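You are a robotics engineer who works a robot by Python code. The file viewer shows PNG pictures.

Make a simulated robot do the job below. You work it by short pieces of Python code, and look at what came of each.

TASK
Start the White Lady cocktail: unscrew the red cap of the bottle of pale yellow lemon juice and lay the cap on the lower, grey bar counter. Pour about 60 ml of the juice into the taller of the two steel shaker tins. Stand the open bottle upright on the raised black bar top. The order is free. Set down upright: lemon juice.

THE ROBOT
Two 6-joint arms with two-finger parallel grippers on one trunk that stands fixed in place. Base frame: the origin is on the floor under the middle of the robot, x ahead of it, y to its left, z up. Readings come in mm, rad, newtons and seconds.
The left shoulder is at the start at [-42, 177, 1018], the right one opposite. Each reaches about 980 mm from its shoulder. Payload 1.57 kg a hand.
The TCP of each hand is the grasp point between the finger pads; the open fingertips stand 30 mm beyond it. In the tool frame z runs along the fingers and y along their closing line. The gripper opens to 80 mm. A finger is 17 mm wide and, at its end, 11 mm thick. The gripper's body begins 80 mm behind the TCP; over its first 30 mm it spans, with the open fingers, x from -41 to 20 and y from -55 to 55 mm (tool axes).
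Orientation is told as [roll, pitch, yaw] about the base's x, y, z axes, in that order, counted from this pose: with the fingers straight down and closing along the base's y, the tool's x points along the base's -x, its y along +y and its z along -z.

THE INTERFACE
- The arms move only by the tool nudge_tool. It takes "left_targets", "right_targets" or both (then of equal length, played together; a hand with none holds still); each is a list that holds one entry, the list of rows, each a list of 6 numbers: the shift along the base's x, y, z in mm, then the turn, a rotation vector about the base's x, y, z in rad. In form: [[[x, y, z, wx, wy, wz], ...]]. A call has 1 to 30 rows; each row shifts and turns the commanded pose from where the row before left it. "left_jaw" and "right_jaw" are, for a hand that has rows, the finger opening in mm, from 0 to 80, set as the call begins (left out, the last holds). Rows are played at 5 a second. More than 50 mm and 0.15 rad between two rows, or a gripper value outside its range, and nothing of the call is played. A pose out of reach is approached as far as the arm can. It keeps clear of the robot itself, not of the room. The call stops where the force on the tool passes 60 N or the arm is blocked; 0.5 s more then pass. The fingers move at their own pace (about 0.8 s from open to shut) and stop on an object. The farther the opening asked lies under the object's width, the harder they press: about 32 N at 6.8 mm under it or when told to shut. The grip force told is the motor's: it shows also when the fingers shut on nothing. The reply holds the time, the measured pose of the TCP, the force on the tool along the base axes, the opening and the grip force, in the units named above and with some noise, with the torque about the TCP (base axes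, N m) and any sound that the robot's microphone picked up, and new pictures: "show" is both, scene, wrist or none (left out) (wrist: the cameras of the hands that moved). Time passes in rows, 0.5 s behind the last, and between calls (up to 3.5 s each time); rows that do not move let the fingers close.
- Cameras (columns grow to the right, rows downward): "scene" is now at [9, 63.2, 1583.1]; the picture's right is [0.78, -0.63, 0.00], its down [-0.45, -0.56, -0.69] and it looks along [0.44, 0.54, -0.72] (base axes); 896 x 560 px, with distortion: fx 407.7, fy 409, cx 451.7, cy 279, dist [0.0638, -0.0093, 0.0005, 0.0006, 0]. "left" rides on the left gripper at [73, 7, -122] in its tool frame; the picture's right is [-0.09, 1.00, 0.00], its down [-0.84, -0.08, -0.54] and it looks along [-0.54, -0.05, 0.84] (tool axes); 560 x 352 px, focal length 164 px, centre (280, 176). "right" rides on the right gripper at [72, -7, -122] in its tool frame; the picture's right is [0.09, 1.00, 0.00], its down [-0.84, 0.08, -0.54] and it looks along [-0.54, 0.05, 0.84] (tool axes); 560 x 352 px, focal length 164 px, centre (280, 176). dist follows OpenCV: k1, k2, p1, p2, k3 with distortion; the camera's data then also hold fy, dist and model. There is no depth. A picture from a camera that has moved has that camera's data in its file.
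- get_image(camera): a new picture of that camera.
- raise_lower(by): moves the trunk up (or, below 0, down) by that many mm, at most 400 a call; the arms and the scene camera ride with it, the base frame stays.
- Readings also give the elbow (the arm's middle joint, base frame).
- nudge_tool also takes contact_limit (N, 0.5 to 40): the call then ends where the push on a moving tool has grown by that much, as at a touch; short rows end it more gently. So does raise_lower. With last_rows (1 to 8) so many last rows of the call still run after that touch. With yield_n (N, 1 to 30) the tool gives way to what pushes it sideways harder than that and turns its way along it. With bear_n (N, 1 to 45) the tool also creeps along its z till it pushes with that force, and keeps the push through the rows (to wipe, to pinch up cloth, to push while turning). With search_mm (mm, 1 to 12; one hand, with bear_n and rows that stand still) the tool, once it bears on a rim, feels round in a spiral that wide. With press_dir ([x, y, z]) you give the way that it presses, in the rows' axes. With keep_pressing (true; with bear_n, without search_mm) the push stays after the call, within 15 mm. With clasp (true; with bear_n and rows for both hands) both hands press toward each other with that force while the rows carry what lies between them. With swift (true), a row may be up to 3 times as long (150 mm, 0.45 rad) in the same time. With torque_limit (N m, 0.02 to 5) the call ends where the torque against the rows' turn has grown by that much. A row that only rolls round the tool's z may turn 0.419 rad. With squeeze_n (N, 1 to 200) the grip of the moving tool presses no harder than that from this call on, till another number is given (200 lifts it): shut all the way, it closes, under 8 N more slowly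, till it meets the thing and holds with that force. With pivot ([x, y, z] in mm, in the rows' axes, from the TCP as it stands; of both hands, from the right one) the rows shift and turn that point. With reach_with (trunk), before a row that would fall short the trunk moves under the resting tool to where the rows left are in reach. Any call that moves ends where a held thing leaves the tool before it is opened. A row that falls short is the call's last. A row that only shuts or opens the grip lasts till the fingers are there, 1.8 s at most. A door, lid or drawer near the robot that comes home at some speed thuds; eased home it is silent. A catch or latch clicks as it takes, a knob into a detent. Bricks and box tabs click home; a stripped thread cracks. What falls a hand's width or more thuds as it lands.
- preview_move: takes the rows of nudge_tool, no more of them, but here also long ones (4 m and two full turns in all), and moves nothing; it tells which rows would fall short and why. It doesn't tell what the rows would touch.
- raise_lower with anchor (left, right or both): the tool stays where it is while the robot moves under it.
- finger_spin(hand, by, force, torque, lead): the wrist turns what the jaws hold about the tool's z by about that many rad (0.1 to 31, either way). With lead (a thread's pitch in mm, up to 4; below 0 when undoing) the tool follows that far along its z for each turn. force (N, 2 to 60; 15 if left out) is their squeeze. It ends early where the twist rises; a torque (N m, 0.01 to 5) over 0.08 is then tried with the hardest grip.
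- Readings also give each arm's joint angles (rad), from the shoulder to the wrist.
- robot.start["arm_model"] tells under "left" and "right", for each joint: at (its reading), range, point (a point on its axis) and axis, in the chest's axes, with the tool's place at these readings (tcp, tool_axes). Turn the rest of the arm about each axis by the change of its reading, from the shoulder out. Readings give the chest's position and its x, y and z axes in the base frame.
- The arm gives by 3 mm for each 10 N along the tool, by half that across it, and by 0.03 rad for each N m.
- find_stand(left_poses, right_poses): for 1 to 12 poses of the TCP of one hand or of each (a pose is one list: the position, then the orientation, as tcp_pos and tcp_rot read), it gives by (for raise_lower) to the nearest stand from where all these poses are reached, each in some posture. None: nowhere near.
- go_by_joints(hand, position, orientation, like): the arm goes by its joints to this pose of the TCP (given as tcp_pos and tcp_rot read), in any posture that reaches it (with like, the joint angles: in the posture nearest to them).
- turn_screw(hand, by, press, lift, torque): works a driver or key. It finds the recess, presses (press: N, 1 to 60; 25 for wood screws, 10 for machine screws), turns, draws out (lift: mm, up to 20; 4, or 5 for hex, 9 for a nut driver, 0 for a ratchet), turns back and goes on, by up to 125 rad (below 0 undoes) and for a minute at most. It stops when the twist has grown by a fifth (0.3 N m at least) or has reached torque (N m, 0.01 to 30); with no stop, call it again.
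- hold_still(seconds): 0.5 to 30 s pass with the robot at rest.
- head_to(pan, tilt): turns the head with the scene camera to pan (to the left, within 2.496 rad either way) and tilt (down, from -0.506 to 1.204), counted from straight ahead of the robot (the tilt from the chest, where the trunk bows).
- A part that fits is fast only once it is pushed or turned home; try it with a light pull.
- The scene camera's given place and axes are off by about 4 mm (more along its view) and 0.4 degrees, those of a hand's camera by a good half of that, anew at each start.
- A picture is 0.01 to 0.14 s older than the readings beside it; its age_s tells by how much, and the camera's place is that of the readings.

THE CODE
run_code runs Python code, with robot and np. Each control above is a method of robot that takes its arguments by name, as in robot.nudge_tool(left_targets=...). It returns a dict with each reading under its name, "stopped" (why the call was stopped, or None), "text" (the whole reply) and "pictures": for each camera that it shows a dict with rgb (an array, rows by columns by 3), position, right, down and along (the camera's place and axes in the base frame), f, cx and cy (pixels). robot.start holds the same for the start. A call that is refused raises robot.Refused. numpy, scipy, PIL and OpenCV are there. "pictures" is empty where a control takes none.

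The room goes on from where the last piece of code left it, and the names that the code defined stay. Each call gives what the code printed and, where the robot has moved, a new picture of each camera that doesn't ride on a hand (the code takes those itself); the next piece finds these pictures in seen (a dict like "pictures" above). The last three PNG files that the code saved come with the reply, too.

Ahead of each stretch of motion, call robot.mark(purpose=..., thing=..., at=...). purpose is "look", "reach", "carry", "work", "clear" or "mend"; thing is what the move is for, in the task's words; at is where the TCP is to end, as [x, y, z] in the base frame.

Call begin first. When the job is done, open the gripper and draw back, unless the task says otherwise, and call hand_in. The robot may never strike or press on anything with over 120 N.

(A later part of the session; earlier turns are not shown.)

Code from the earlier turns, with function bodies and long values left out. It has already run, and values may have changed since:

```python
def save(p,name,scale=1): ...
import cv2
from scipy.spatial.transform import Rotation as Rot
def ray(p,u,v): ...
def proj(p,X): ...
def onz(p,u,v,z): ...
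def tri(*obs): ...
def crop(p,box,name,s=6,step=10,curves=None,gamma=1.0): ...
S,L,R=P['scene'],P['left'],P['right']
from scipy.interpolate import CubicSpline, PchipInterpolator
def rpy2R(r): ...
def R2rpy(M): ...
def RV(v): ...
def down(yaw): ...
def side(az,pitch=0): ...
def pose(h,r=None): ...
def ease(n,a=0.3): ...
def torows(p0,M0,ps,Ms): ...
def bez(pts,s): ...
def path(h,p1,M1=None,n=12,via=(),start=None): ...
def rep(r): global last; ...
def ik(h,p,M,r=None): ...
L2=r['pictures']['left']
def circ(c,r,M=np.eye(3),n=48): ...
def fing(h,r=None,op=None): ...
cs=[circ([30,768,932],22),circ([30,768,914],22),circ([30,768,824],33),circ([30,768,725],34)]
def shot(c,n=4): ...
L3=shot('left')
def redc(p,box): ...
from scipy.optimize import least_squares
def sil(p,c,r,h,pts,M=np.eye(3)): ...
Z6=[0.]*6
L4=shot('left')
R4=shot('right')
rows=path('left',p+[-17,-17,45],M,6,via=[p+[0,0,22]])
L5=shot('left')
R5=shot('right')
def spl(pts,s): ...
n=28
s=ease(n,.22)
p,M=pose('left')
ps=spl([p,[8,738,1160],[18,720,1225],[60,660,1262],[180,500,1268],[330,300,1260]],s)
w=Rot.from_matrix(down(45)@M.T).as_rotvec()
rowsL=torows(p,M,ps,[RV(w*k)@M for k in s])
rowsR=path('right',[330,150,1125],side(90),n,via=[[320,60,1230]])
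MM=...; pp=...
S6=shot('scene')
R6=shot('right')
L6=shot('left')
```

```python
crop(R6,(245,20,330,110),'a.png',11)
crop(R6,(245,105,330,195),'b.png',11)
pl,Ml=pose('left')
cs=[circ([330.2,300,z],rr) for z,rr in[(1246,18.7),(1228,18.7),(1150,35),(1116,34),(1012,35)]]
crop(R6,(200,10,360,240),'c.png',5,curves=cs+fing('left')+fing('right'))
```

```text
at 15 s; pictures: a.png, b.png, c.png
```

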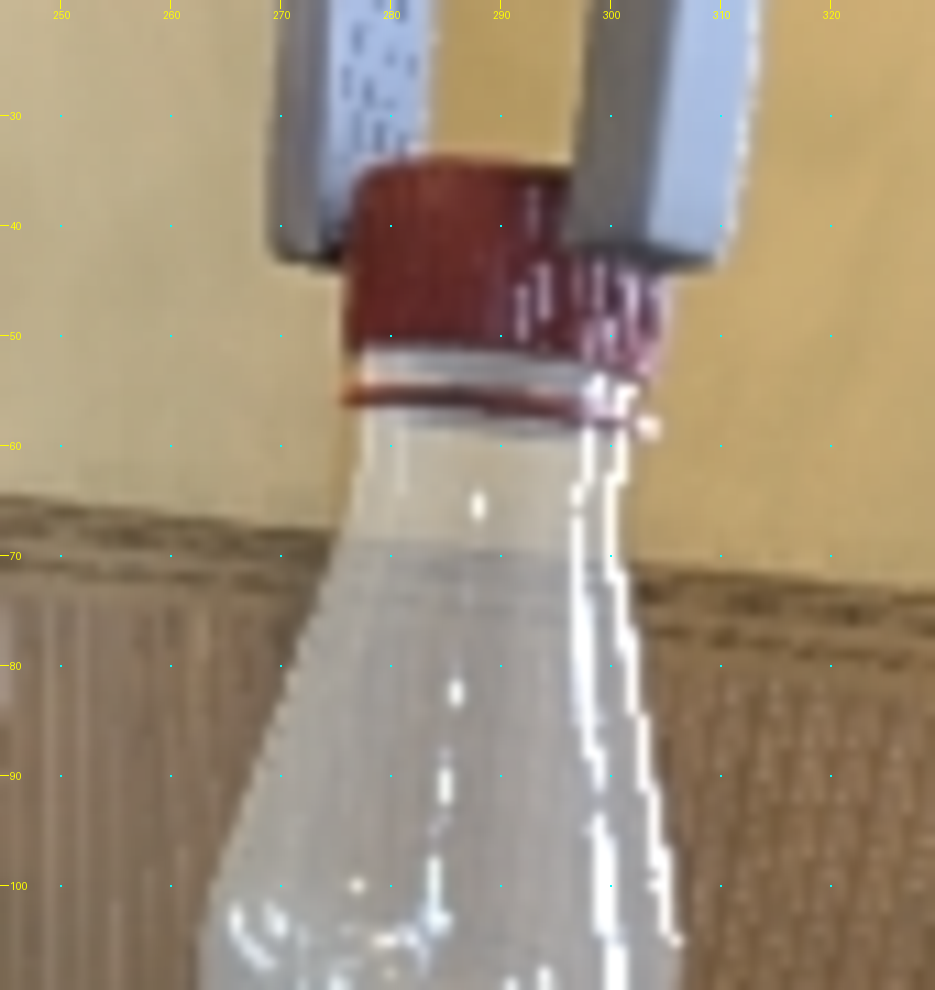

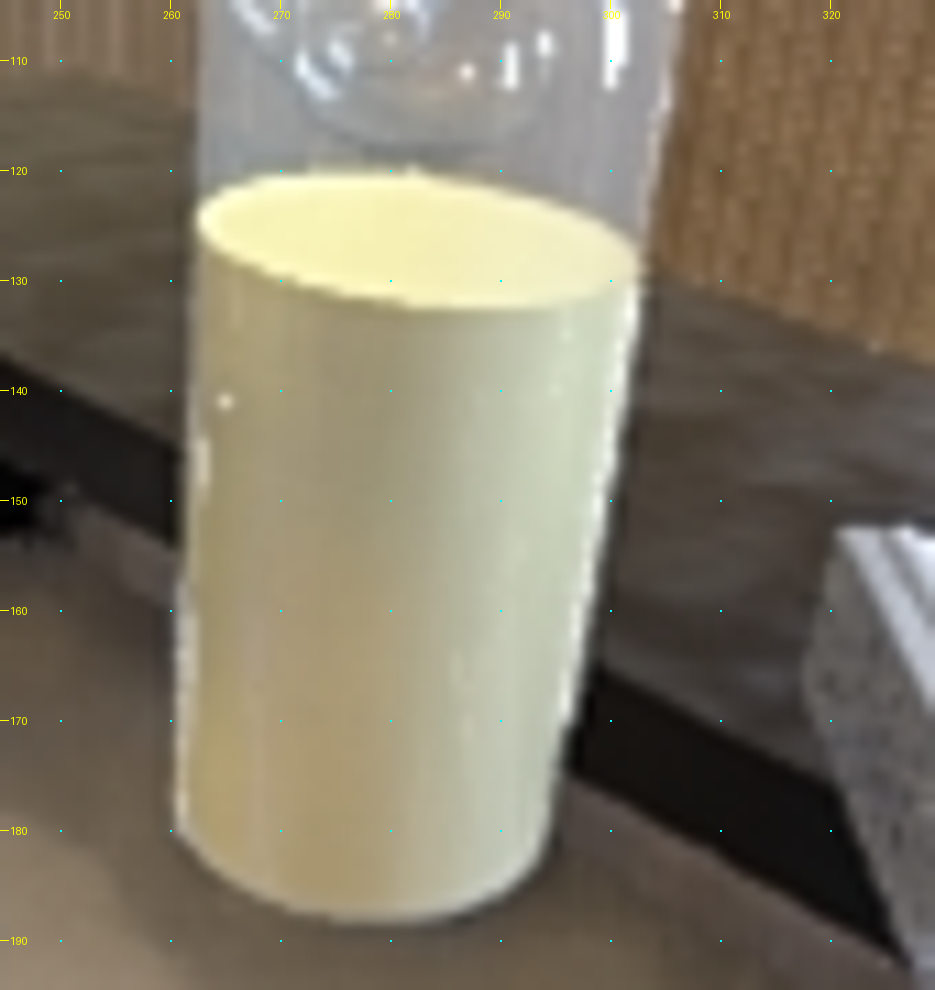

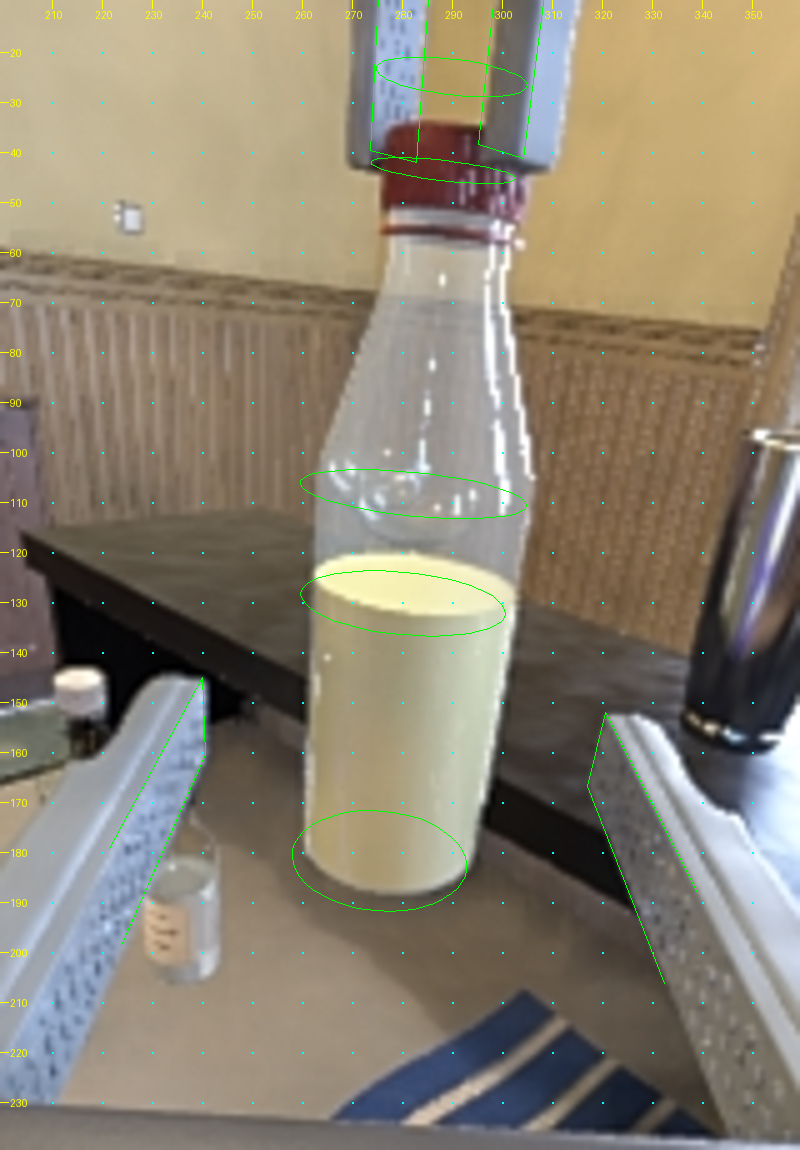

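```python
print(tri((S6,524,304),(R6,282.5,126.5),(L6,280,126.5)),tri((R6,282.5,126.5),(L6,280,126.5)))
robot.mark(purpose='reach',thing='bottle of lemon juice',at=[333,301,1138])
rows=path('right',[333,232,1137],side(90),6)
r=rep(robot.nudge_tool(right_targets=[rows]))
R7=shot('right');L7=shot('left');S7=shot('scene')
cs=[circ([333,300,z],rr) for z,rr in[(1236,19),(1220,19),(1150,33.5),(1122,33),(1020,33.5)]]
crop(R7,(200,0,360,260),'a.png',5,curves=cs+fing('left')+fing('right'))
crop(L7,(180,30,360,200),'b.png',6,curves=cs+fing('left')+fing('right'))
```

```text
(array([ 333.708,  299.644, 1122.823]), [3.2, 1.4, 2.5]) (array([ 332.598,  300.85 , 1120.912]), [0.9, 0.9])
t 16.2 stopped None
  left tcp_pos=[330.2, 300.1, 1261.3] tcp_rot=[-0.007, 0.003, 0.785] force=[-0.1, 0.1, -4.2] wrist_torque=[-0.03, 0.01, 0.04] opening=37.5 grip_force=24.8 joint angles=[0.375, -0.099, 0.0, 1.037, 0.049, 1.461, 0.407]
  right tcp_pos=[333.6, 234.2, 1137.7] tcp_rot=[2.198, 1.566, 0.632] force=[-0.4, 0.5, -0.1] wrist_torque=[0.0, -0.01, -0.04] opening=80.0 grip_force=0.0 joint angles=[-0.487, 0.131, 0.0, 2.171, 1.574, 1.089, 1.449]
  {"right joints allow a turn about the tool's z of": [1.571, -4.363], 'chest position': [-72.1, -0.2, 1021.7]}
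at 16 s; pictures: scene, a.png, b.png
```

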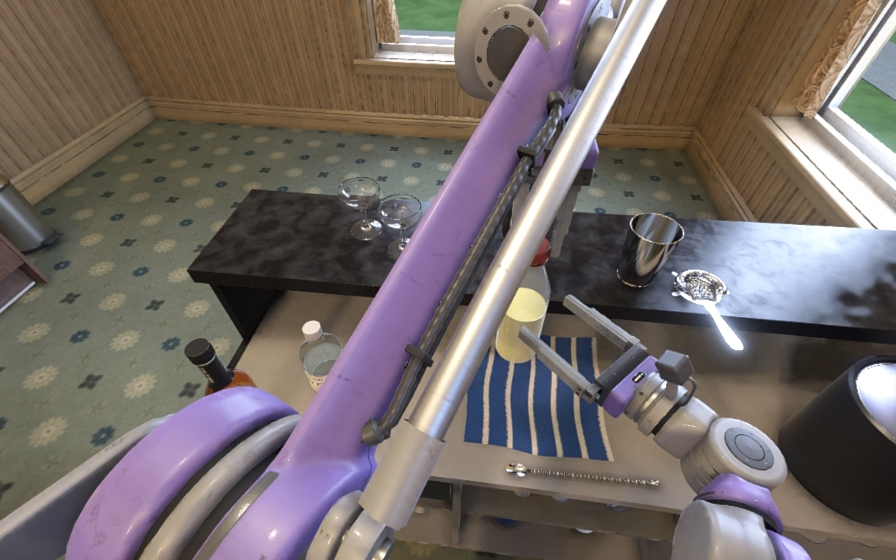

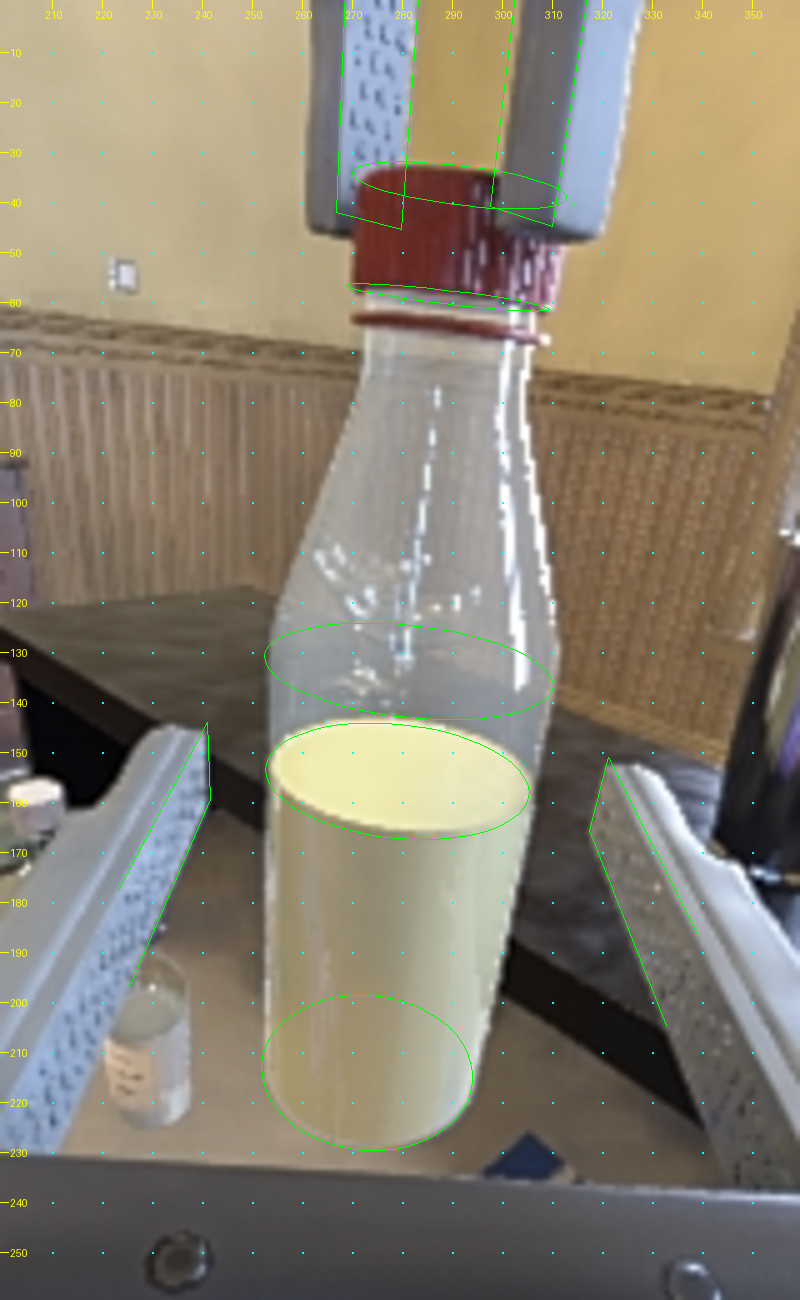

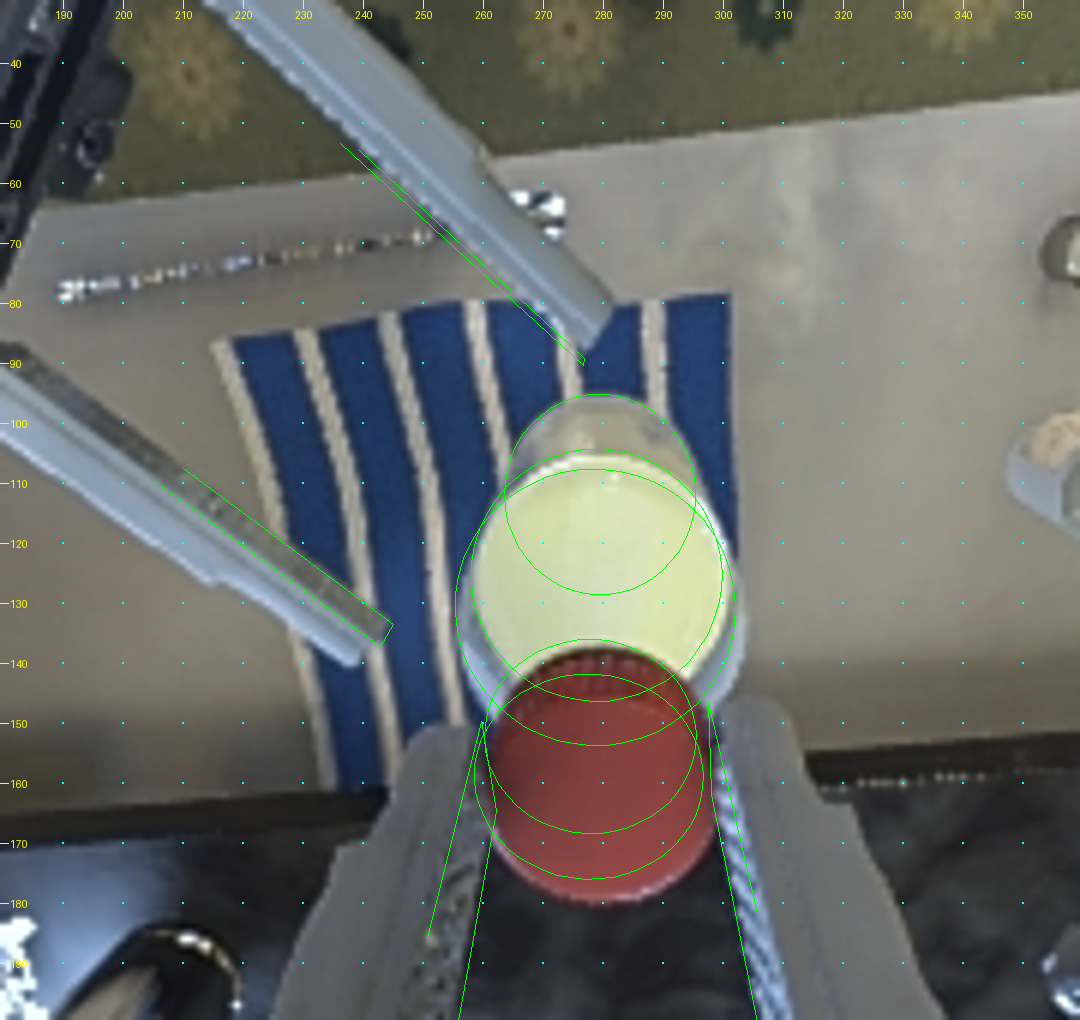

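```python
robot.mark(purpose='reach',thing='bottle of lemon juice',at=[333.5,302,1138])
p,M=pose('right')
rows=path('right',[333.6,302.5,1138],M,6)
r=rep(robot.nudge_tool(right_targets=[rows]))
if r['stopped'] is None and np.linalg.norm(r['right_force'])<2.5:
    r=rep(robot.nudge_tool(right_targets=[[Z6]],right_jaw=0,squeeze_n=28))
R8=shot('right');L8=shot('left');S8=shot('scene')
cs=[circ([333.5,301,z],rr) for z,rr in[(1236,19),(1220,19),(1150,33),(1122,32.5),(1020,33)]]
crop(R8,(190,0,370,260),'a.png',5,curves=cs+fing('left')+fing('right'))
crop(L8,(180,30,360,200),'b.png',6,curves=fing('left')+fing('right'))
```

```text
t 17.9 stopped None
  left tcp_pos=[330.1, 299.9, 1261.4] tcp_rot=[-0.007, 0.003, 0.785] force=[-0.4, -0.5, -4.3] wrist_torque=[-0.01, 0.01, 0.02] opening=37.5 grip_force=24.5 joint angles=[0.375, -0.099, 0.0, 1.037, 0.049, 1.461, 0.407]
  right tcp_pos=[332.7, 300.8, 1137.0] tcp_rot=[2.255, 1.565, 0.688] force=[0.8, -1.0, 0.2] wrist_torque=[0.02, 0.01, 0.03] opening=80.0 grip_force=0.1 joint angles=[-0.623, 0.225, 0.0, 2.147, 1.574, 0.953, 1.447]
  {"right joints allow a turn about the tool's z of": [1.571, -4.363], 'chest position': [-72.2, -0.3, 1021.7]}
t 18.8 stopped None
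  left tcp_pos=[330.0, 300.0, 1261.4] tcp_rot=[-0.005, 0.0, 0.788] force=[-1.1, 0.8, -3.4] wrist_torque=[0.01, 0.06, 0.05] opening=37.5 grip_force=24.8 joint angles=[0.375, -0.099, 0.0, 1.037, 0.049, 1.463, 0.408]
  right tcp_pos=[333.1, 300.7, 1136.7] tcp_rot=[2.305, 1.565, 0.734] force=[0.7, -0.4, 0.3] wrist_torque=[0.04, 0.01, -0.01] opening=66.8 grip_force=25.8 joint angles=[-0.623, 0.225, 0.0, 2.149, 1.576, 0.948, 1.447]
  {"right joints allow a turn about the tool's z of": [1.571, -4.363], 'chest position': [-72.2, -0.3, 1021.7]}
at 19 s; pictures: scene, a.png, b.png
```

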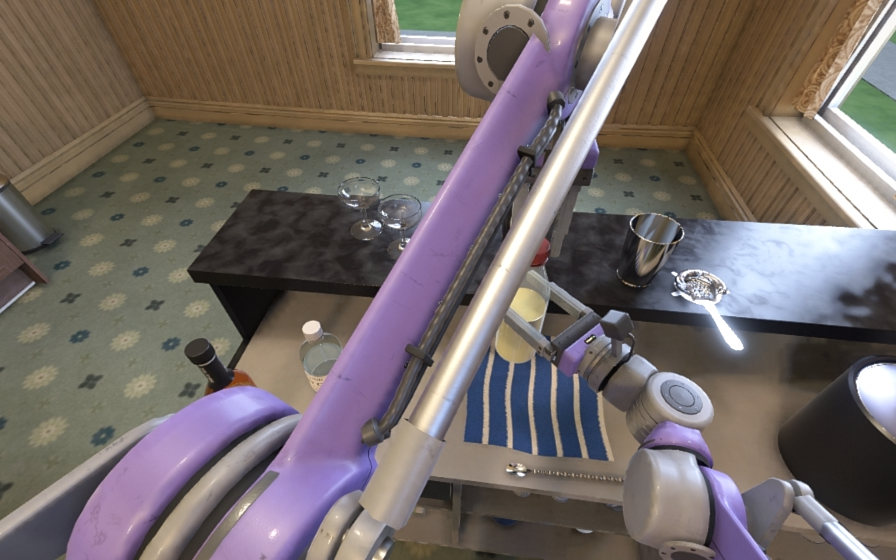

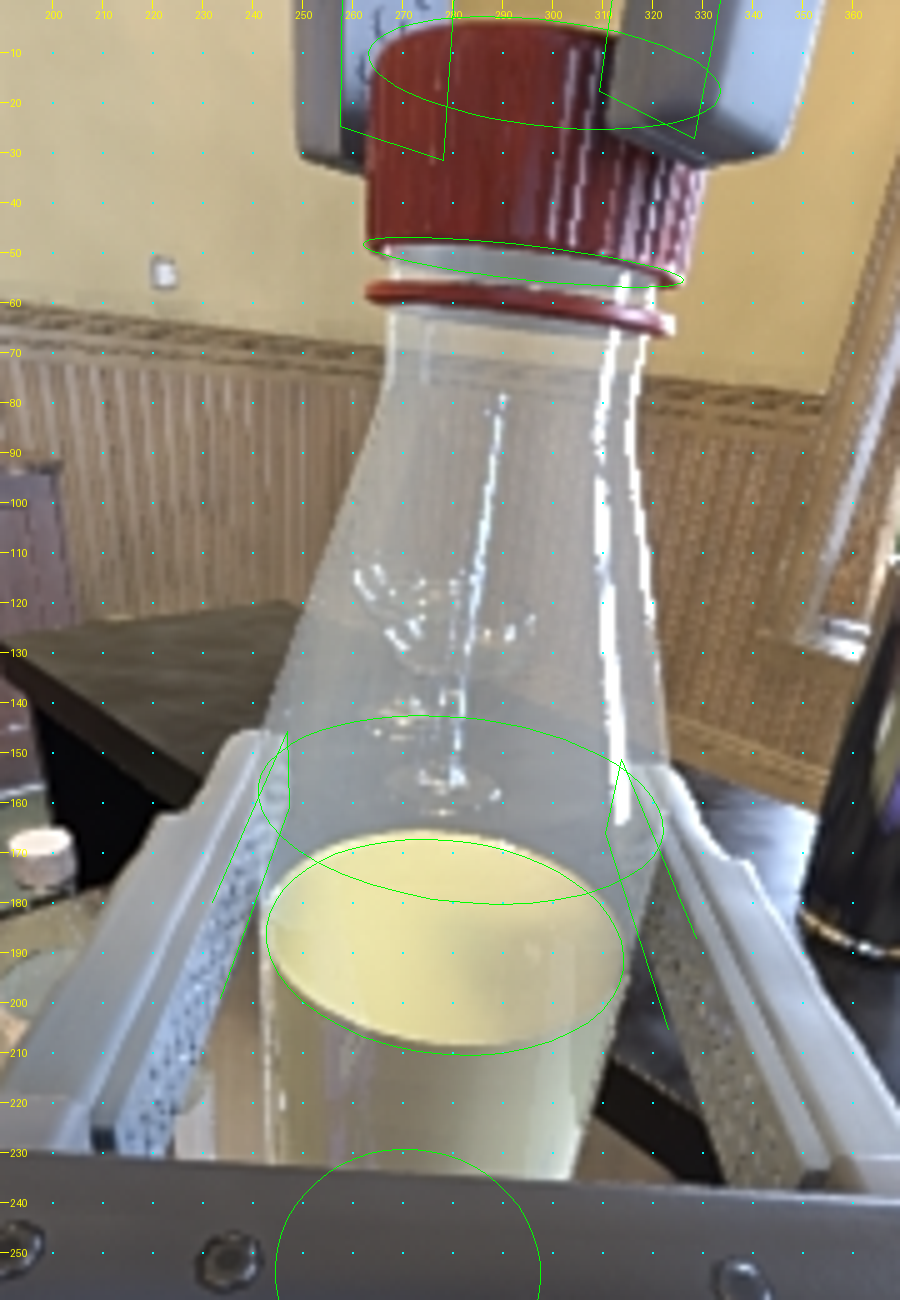

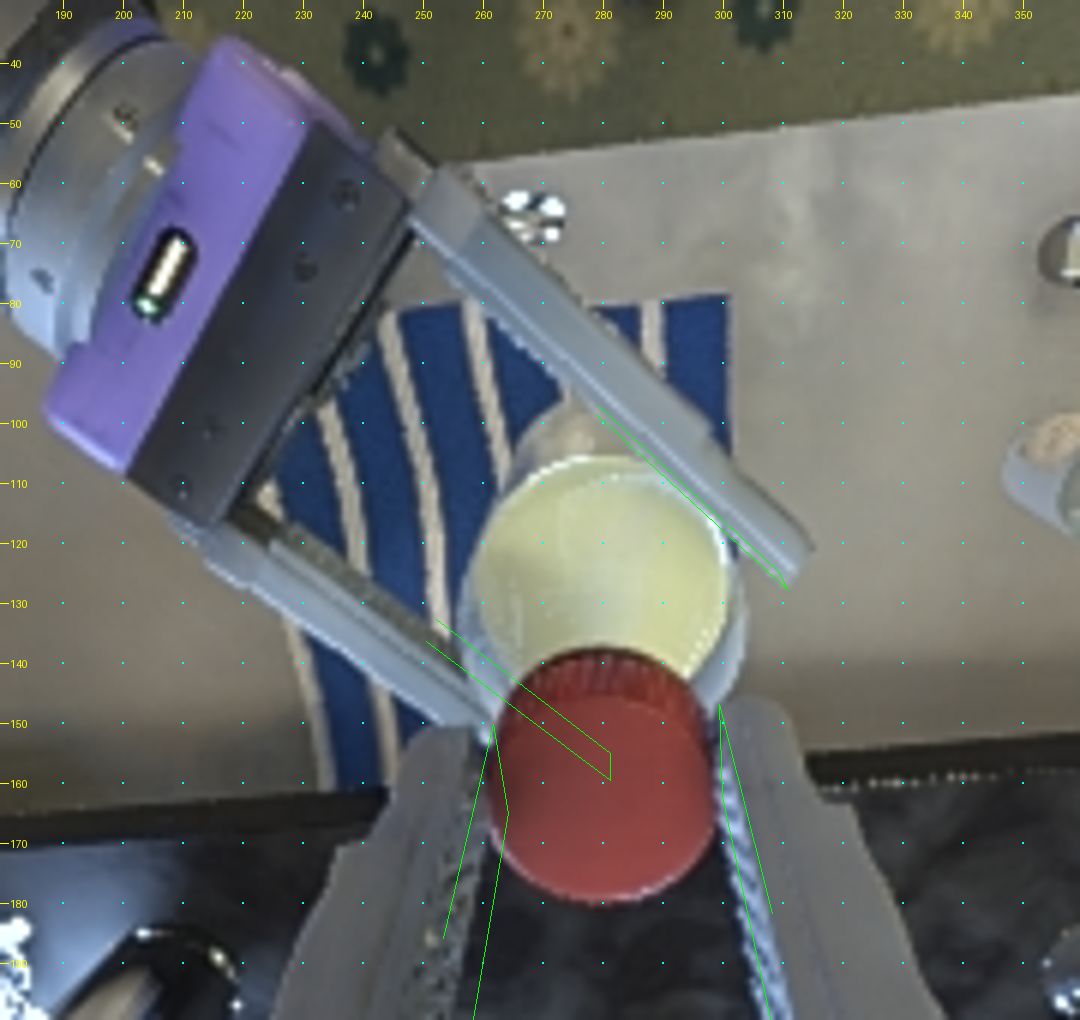

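```python
pl,Ml=pose('left')
c=redc(L8,(250,125,310,190))[::6]
for rr in(18.8,19.3,19.8):
    f=lambda x:sil(L8,pl+x[:3],rr,x[3],c)
    s=least_squares(f,[2,2,-22,16],diff_step=1e-2,loss='soft_l1',f_scale=.3);print(rr,s.x,np.std(s.fun),Ml.T@s.x[:3])
for z in(1237,1239,1241): print(z,onz(L8,279.3,162,z)-pl)
print('tips',onz(L8,258.5,150,pl[2]-30)-pl,onz(L8,299,146.5,pl[2]-30)-pl)
print(Ml.T@(onz(L8,258.5,150,pl[2]-30)-pl),Ml.T@(onz(L8,299,146.5,pl[2]-30)-pl))
print(tri((L8,279.3,162),(R8,298,14.5)))
print(Ml.T@(L8['position']-pl))
crop(L8,(240,125,320,195),'a.png',12,curves=fing('left')+[circ(pl+[0,0,-22.5],19),circ(pl+[0,0,-38.5],19)])
```

```text
18.8 [  6.331   3.588 -25.351  24.118] 0.3906840538507889 [-7.009 -1.831 25.36 ]
19.3 [  7.992   4.947 -29.244  24.765] 0.39063959045698426 [-9.143 -2.031 29.254]
19.8 [  9.647   6.301 -33.126  25.401] 0.3906611349481835 [-11.27   -2.23   33.138]
1237 [  4.073   0.693 -24.4  ]
1239 [  3.246   0.03  -22.4  ]
1241 [  2.418  -0.632 -20.4  ]
tips [  9.326 -21.934 -30.   ] [-19.256   6.42  -30.   ]
[  8.973 -21.931  30.11 ] [ 9.029 18.328 29.909]
(array([ 333.708,  300.795, 1236.714]), [0.5, 0.5])
[  73.099    5.667 -120.83 ]
at 19 s; pictures: a.png
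```

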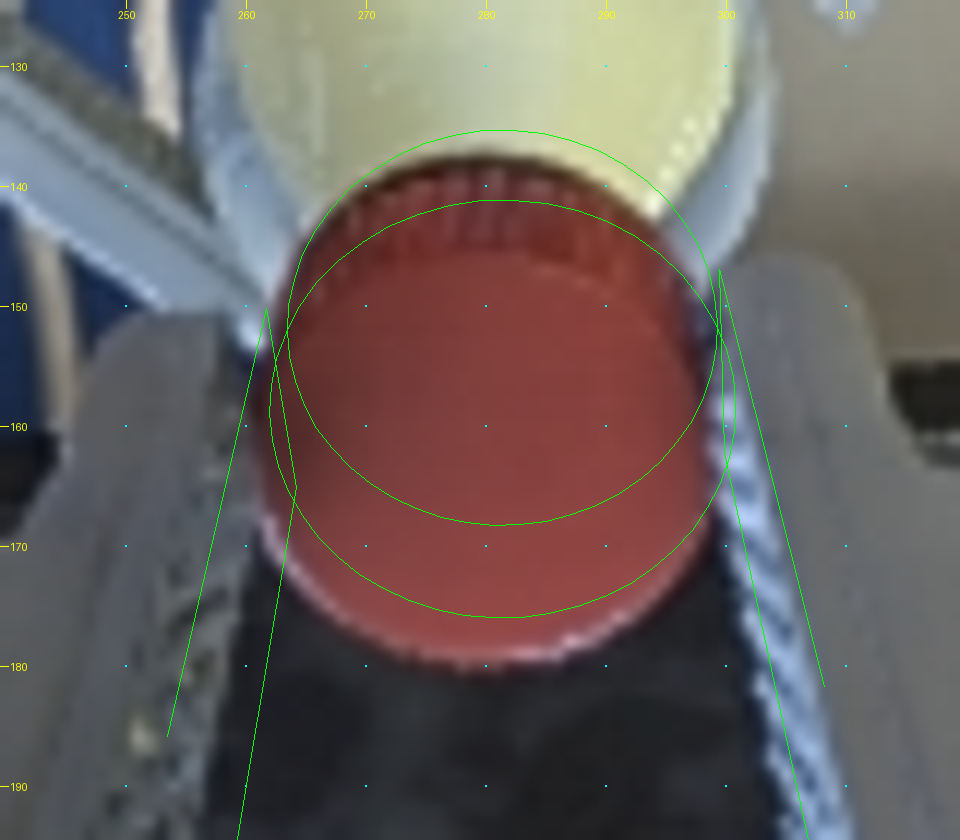

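```python
robot.mark(purpose='reach',thing='red cap of the lemon juice bottle',at=[332.7,302.7,1255.4])
r=rep(robot.nudge_tool(left_targets=[[Z6,Z6,[1.3,1.3,-3,0,0,0],[1.3,1.3,-3,0,0,0]]],left_jaw=47))
R9=shot('right');L9=shot('left')
pl,Ml=pose('left')
crop(R9,(190,0,370,240),'a.png',5,curves=cs+fing('left'))
crop(L9,(240,125,320,195),'b.png',10,curves=fing('left')+[circ([*pl[:2],1238.5],19)])
```

```text
t 20.2 stopped None
  left tcp_pos=[333.6, 303.1, 1254.3] tcp_rot=[-0.005, 0.0, 0.788] force=[1.0, 0.5, 0.1] wrist_torque=[0.04, 0.01, 0.03] opening=47.5 grip_force=0.1 joint angles=[0.379, -0.094, 0.0, 1.058, 0.049, 1.463, 0.407]
  right tcp_pos=[333.5, 301.8, 1136.6] tcp_rot=[2.193, 1.566, 0.625] force=[1.2, -0.5, 0.3] wrist_torque=[0.01, -0.01, 0.0] opening=66.8 grip_force=25.3 joint angles=[-0.623, 0.227, 0.0, 2.15, 1.574, 0.949, 1.447]
  {"left joints allow a turn about the tool's z of": [3.316, -2.443], 'chest position': [-72.1, -0.3, 1021.7]}
at 20 s; pictures: scene, a.png, b.png
```

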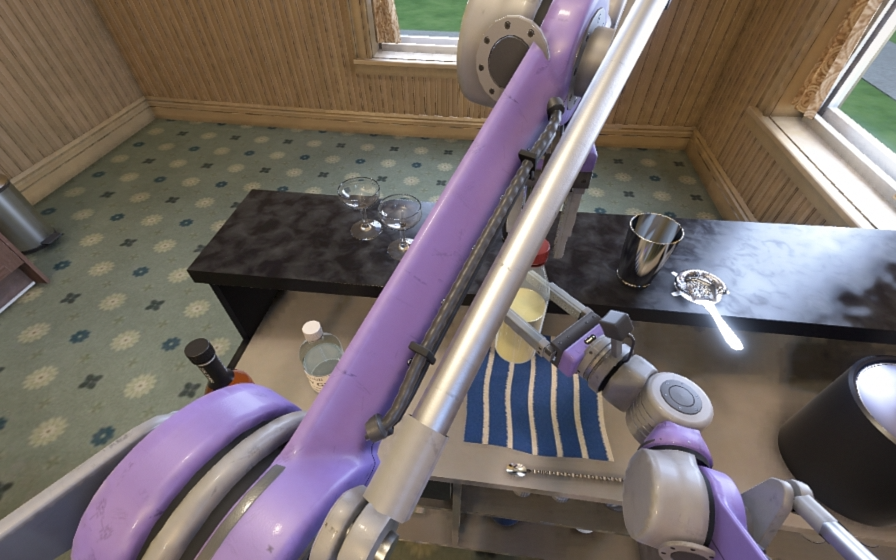

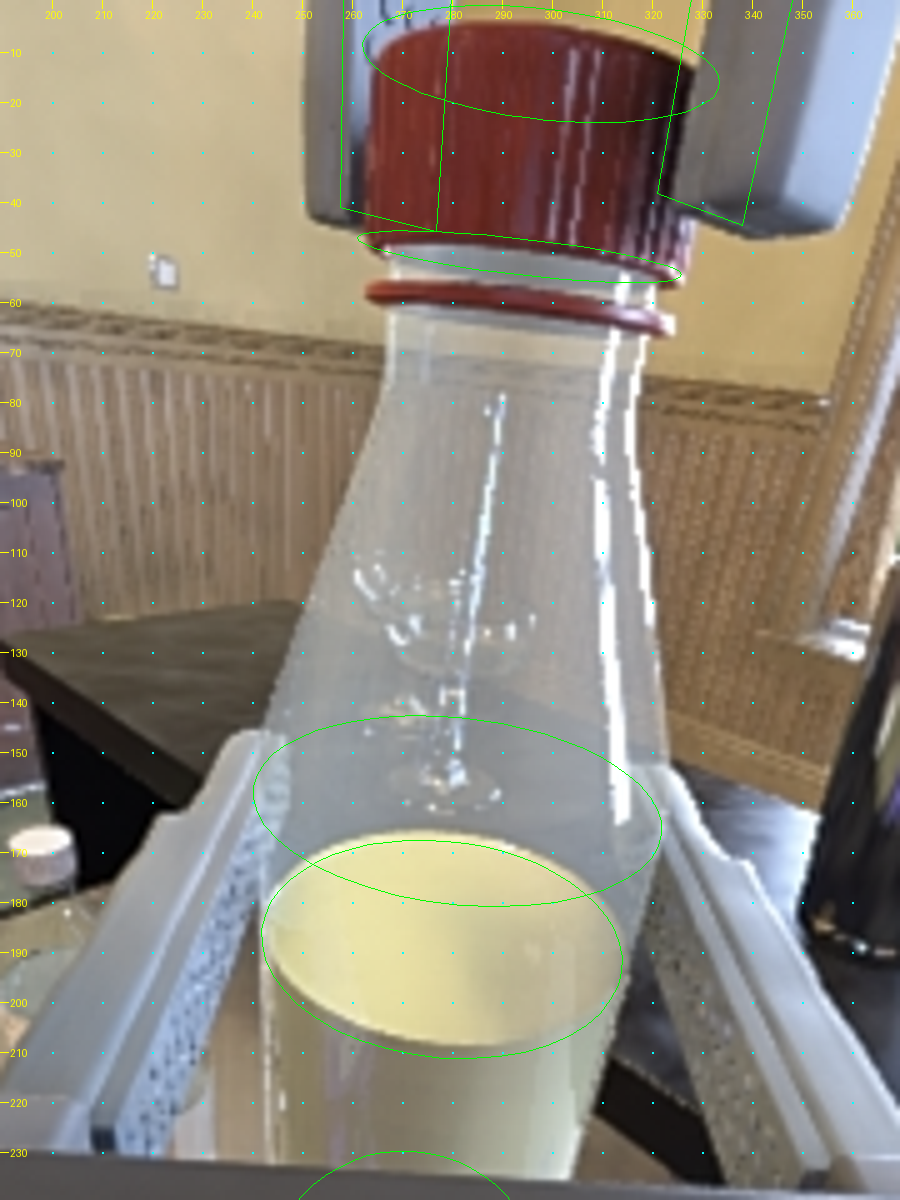

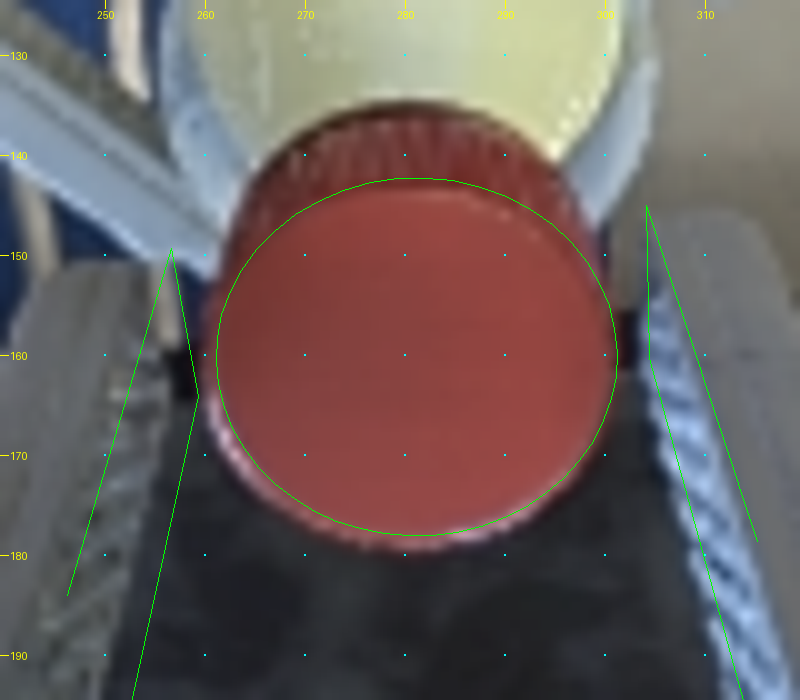

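```python
robot.mark(purpose='work',thing='red cap of the lemon juice bottle',at=[333.5,303,1259])
r=rep(robot.finger_spin(hand='left',by=-9.4,force=25,torque=1.5,lead=-3))
print(r['text'])
R10=shot('right');L10=shot('left')
pl,Ml=pose('left')
crop(R10,(190,0,370,240),'a.png',5,curves=cs+fing('left'))
crop(L10,(220,95,340,205),'b.png',8,curves=fing('left'))
```

```text
t 32.7 stopped it has come off its thread and is still held
  left tcp_pos=[332.7, 301.8, 1261.6] tcp_rot=[0.004, -0.005, 2.876] force=[0.3, 0.5, 0.0] wrist_torque=[0.01, 0.0, 0.0] opening=37.3 grip_force=23.8 joint angles=[0.375, -0.084, 0.0, 1.031, 0.044, 1.468, 2.499]
  right tcp_pos=[333.5, 301.7, 1136.7] tcp_rot=[2.222, 1.565, 0.651] force=[-0.8, 0.2, -0.4] wrist_torque=[0.0, -0.04, 0.0] opening=66.8 grip_force=26.2 joint angles=[-0.623, 0.227, 0.0, 2.15, 1.574, 0.949, 1.447]
  {'chest position': [-72.1, -0.3, 1021.7], 'fingers rolled': -5.236, 'strokes': 3}
time_s: 32.7
left_tcp_pos: [332.7, 301.8, 1261.6]
left_tcp_rot: [0.004, -0.005, 2.876]
left_force: [0.3, 0.5, 0.0]
left_wrist_torque: [0.01, 0.0, 0.0]
left_opening: 37.3
left_grip_force: 23.8
left_joint angles: [0.375, -0.084, 0.0, 1.031, 0.044, 1.468, 2.499]
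left_elbow: [-27.8, 165.1, 1362.8]
right_tcp_pos: [333.5, 301.7, 1136.7]
right_tcp_rot: [2.222, 1.565, 0.651]
right_force: [-0.8, 0.2, -0.4]
right_wrist_torque: [0.0, -0.04, 0.0]
right_opening: 66.8
right_grip_force: 26.2
right_joint angles: [-0.623, 0.227, 0.0, 2.15, 1.574, 0.949, 1.447]
right_elbow: [59.1, -134.3, 1342.9]
trunk travel left (down, up): [-298.0, 30.0]
chest position: [-72.1, -0.3, 1021.7]
chest axes: [[0.9931, 0.0, -0.1169], [0.0, 1.0, -0.0002], [0.1169, 0.0002, 0.9931]]
head pan, tilt: [0.89, 0.806]
fingers rolled: -5.236
strokes: 3
stopped: it has come off its thread and is still held
at 33 s; pictures: scene, a.png, b.png
```

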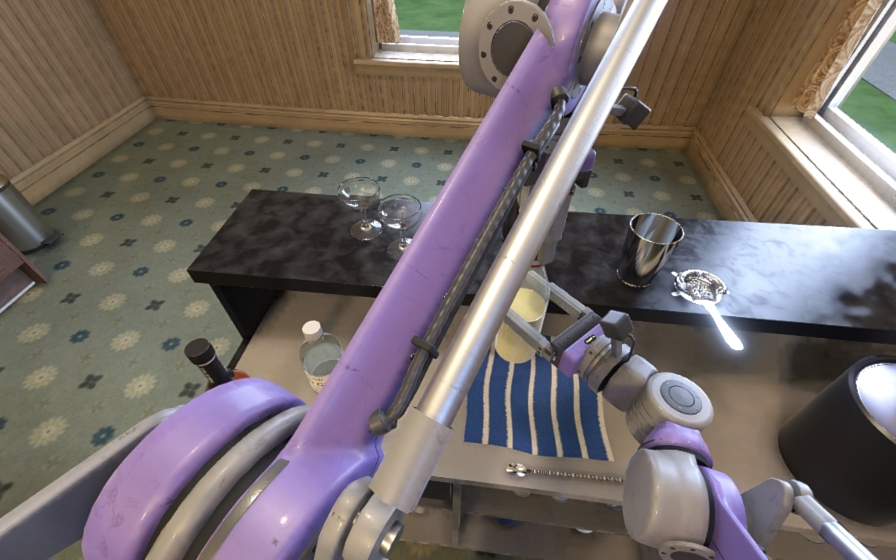

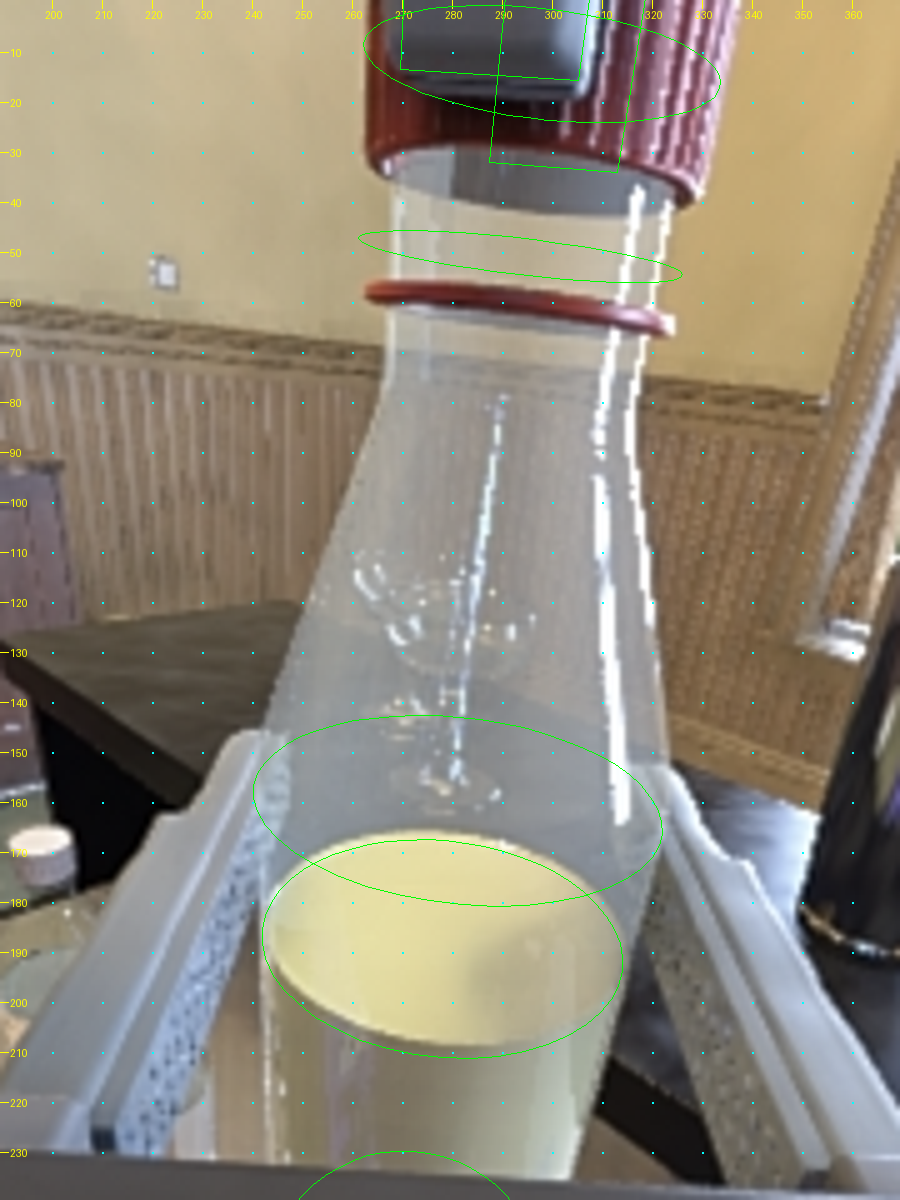

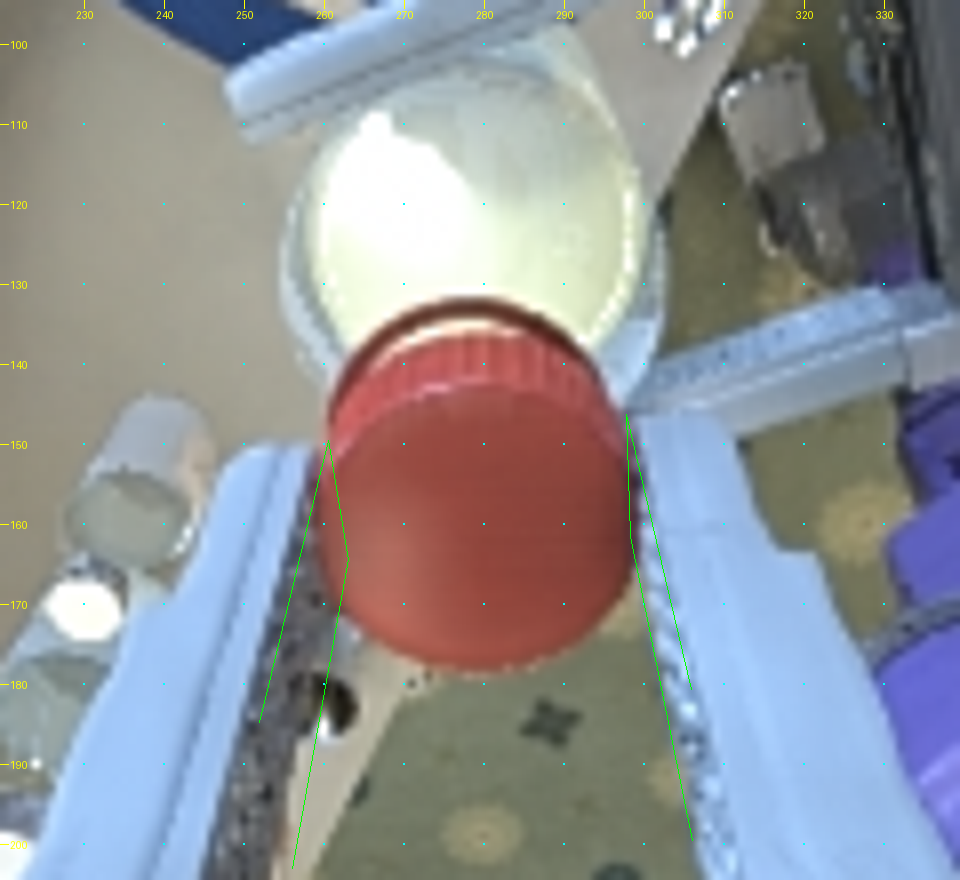

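```python
crop(R10,(335,85,425,200),'a.png',9)
crop(R6,(325,85,405,170),'b.png',10)
save(L10,'c.png',2)
print('cloth nl',tri((S,464.5,441),(L,243,157),(R,347,91),(L2,53.5,48),(L7,301,78.3),(L5,49,62.5)))
print('cloth nl L only',tri((L,243,157),(L2,53.5,48),(L7,301,78.3),(L5,49,62.5)))
print('cloth nr',tri((S,613.5,460),(R,289,134.5),(L7,214.5,86.5)))
```

```text
cloth nl (array([249.562, 319.716, 730.037]), [1.3, 2.5, 6.0, 1.2, 2.9, 2.4])
cloth nl L only (array([247.162, 320.119, 731.077]), [1.7, 1.0, 1.0, 1.4])
cloth nr (array([459.722, 105.018, 731.156]), [0.7, 1.0, 0.9])
at 33 s; pictures: a.png, b.png, c.png
```

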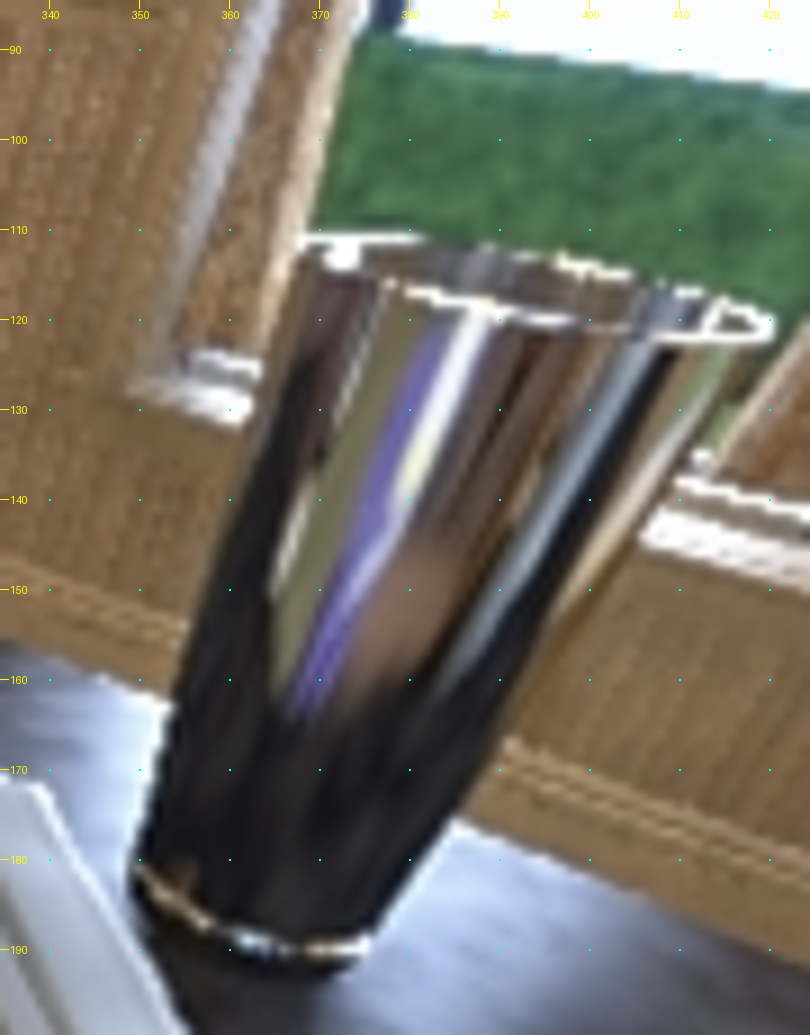

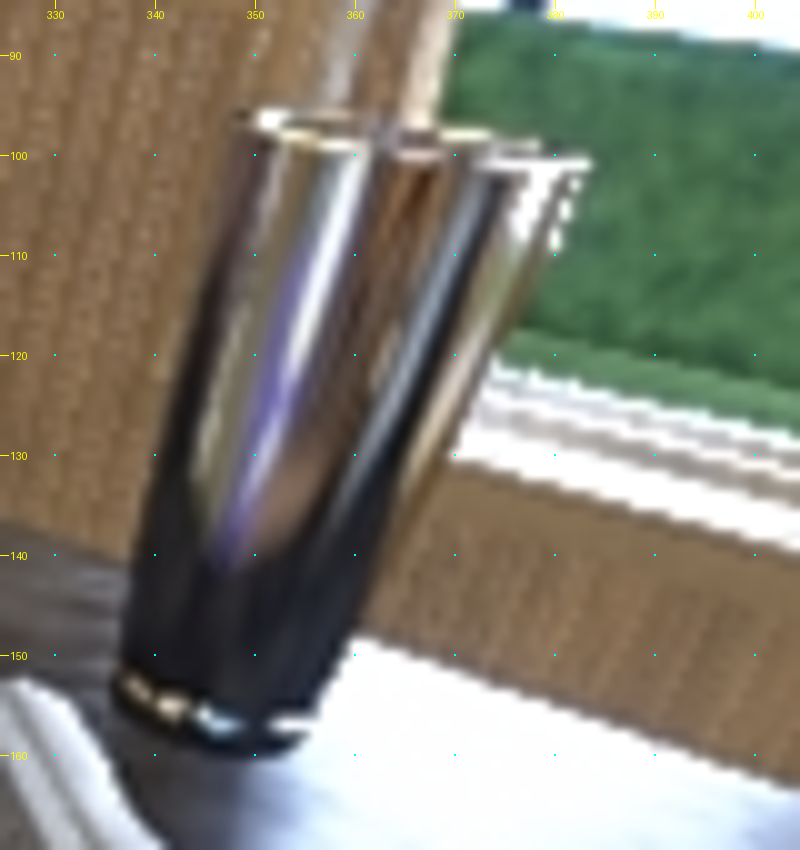

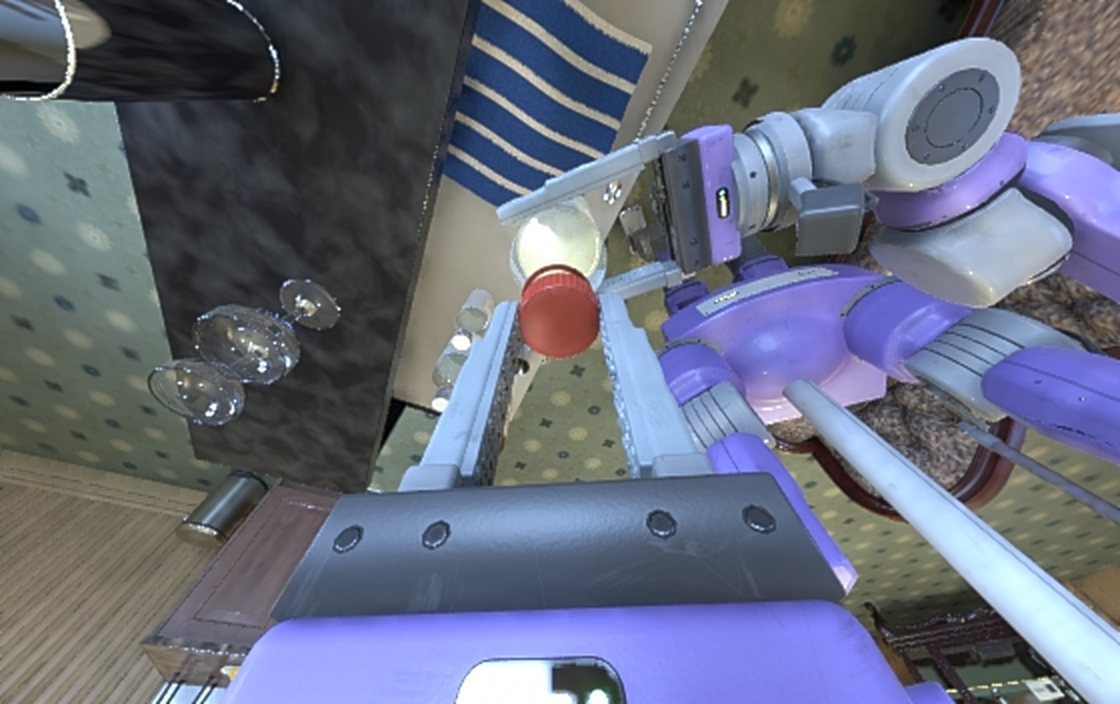

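```python
def cdist(p,curve,pts):
    uv=proj(p,curve); uv=uv[~np.isnan(uv[:,0])].astype(np.float32)
    return np.array([cv2.pointPolygonTest(uv.reshape(-1,1,2),(float(u),float(v)),True) for u,v in pts])
rim=[(S,[(502.5,167),(510,158.5),(524,156),(540,159.5),(551,170),(545,179),(530,182.5),(512,178.5)]),
     (R,[(410.5,229),(417,220.5),(433,214.7),(445,220.5),(438,230),(422,235)]),
     (R10,[(368,111.3),(378,111),(398,114),(410,117),(420.5,120.8),(408,121.8),(395,120),(381,117)]),
     (R6,[(349,96),(383.5,101),(367,99.8),(368,97.8)]),
     (L10,[(30,2),(36.5,20),(34,40),(22,49)])]
f=lambda x:np.concatenate([cdist(p,circ(x[:3],x[3],n=90),pts) for p,pts in rim])
s=least_squares(f,[556,512,1165,44],diff_step=1e-3,loss='soft_l1');print(s.x,s.fun.round(1));TIN=s.x
base=[(S,[(501.5,238),(508,244),(517,246),(527,244),(532,239)]),(R10,[(348.7,182),(356,189.5),(368,193),(375,190.5)]),(R6,[(335.5,153),(341,158),(350,160.3),(355.5,158)]),(R,[(385,193),(388,187),(396,183.5)]),(L10,[(122,2),(135,18),(141,38),(134,50)])]
f=lambda x:np.concatenate([cdist(p,circ(x[:3],x[3],n=90),pts) for p,pts in base])
s=least_squares(f,[556,512,980,30],diff_step=1e-3,loss='soft_l1');print(s.x,s.fun.round(1))
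robot.mark(purpose='carry',thing='red cap',at=[216,392,763])
r=rep(robot.nudge_tool(left_targets=[[[0,0,4,0,0,0],[0,0,8,0,0,0],[0,0,10,0,0,0],[0,0,8,0,0,0]]]))
R11=shot('right');L11=shot('left')
crop(R11,(230,0,350,110),'a.png',9)
crop(R11,(210,90,350,240),'b.png',7)
```

```text
[ 564.41   522.235 1155.491   46.911] [ 1.3  0.2 -0.2 -0.1 -1.  -0.6 -0.2  0.8 -0.7 -0.8 -0.6  0.6  0.7  1.  -2.2 -0.2  0.1  0.4  0.7  0.4  0.2 -0.1 -0.1  0.5  0.2  0.7  1.4  0.3  0.1 -1.1]
[565.724 524.665 984.809  36.568] [ 1.9  1.   0.6 -0.1 -0.9 -0.6 -0.7  0.   2.5 -0.8 -1.1 -0.9  1.5 -0.5 -1.2 -0.8 -0.2  0.6  0.2 -0.1]
t 33.9 stopped None
  left tcp_pos=[332.8, 303.0, 1292.0] tcp_rot=[0.004, -0.005, 2.876] force=[0.1, 0.5, -0.5] wrist_torque=[-0.02, 0.0, 0.02] opening=37.3 grip_force=23.8 joint angles=[0.382, -0.035, 0.0, 0.922, 0.044, 1.47, 2.492]
  right tcp_pos=[333.6, 301.8, 1136.6] tcp_rot=[2.212, 1.567, 0.644] force=[0.4, 0.2, 0.4] wrist_torque=[0.0, 0.0, 0.03] opening=66.8 grip_force=26.1 joint angles=[-0.623, 0.227, 0.0, 2.15, 1.574, 0.949, 1.447]
  {"left joints allow a turn about the tool's z of": [5.411, -0.524], 'chest position': [-72.1, -0.3, 1021.7]}
at 34 s; pictures: scene, a.png, b.png
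```

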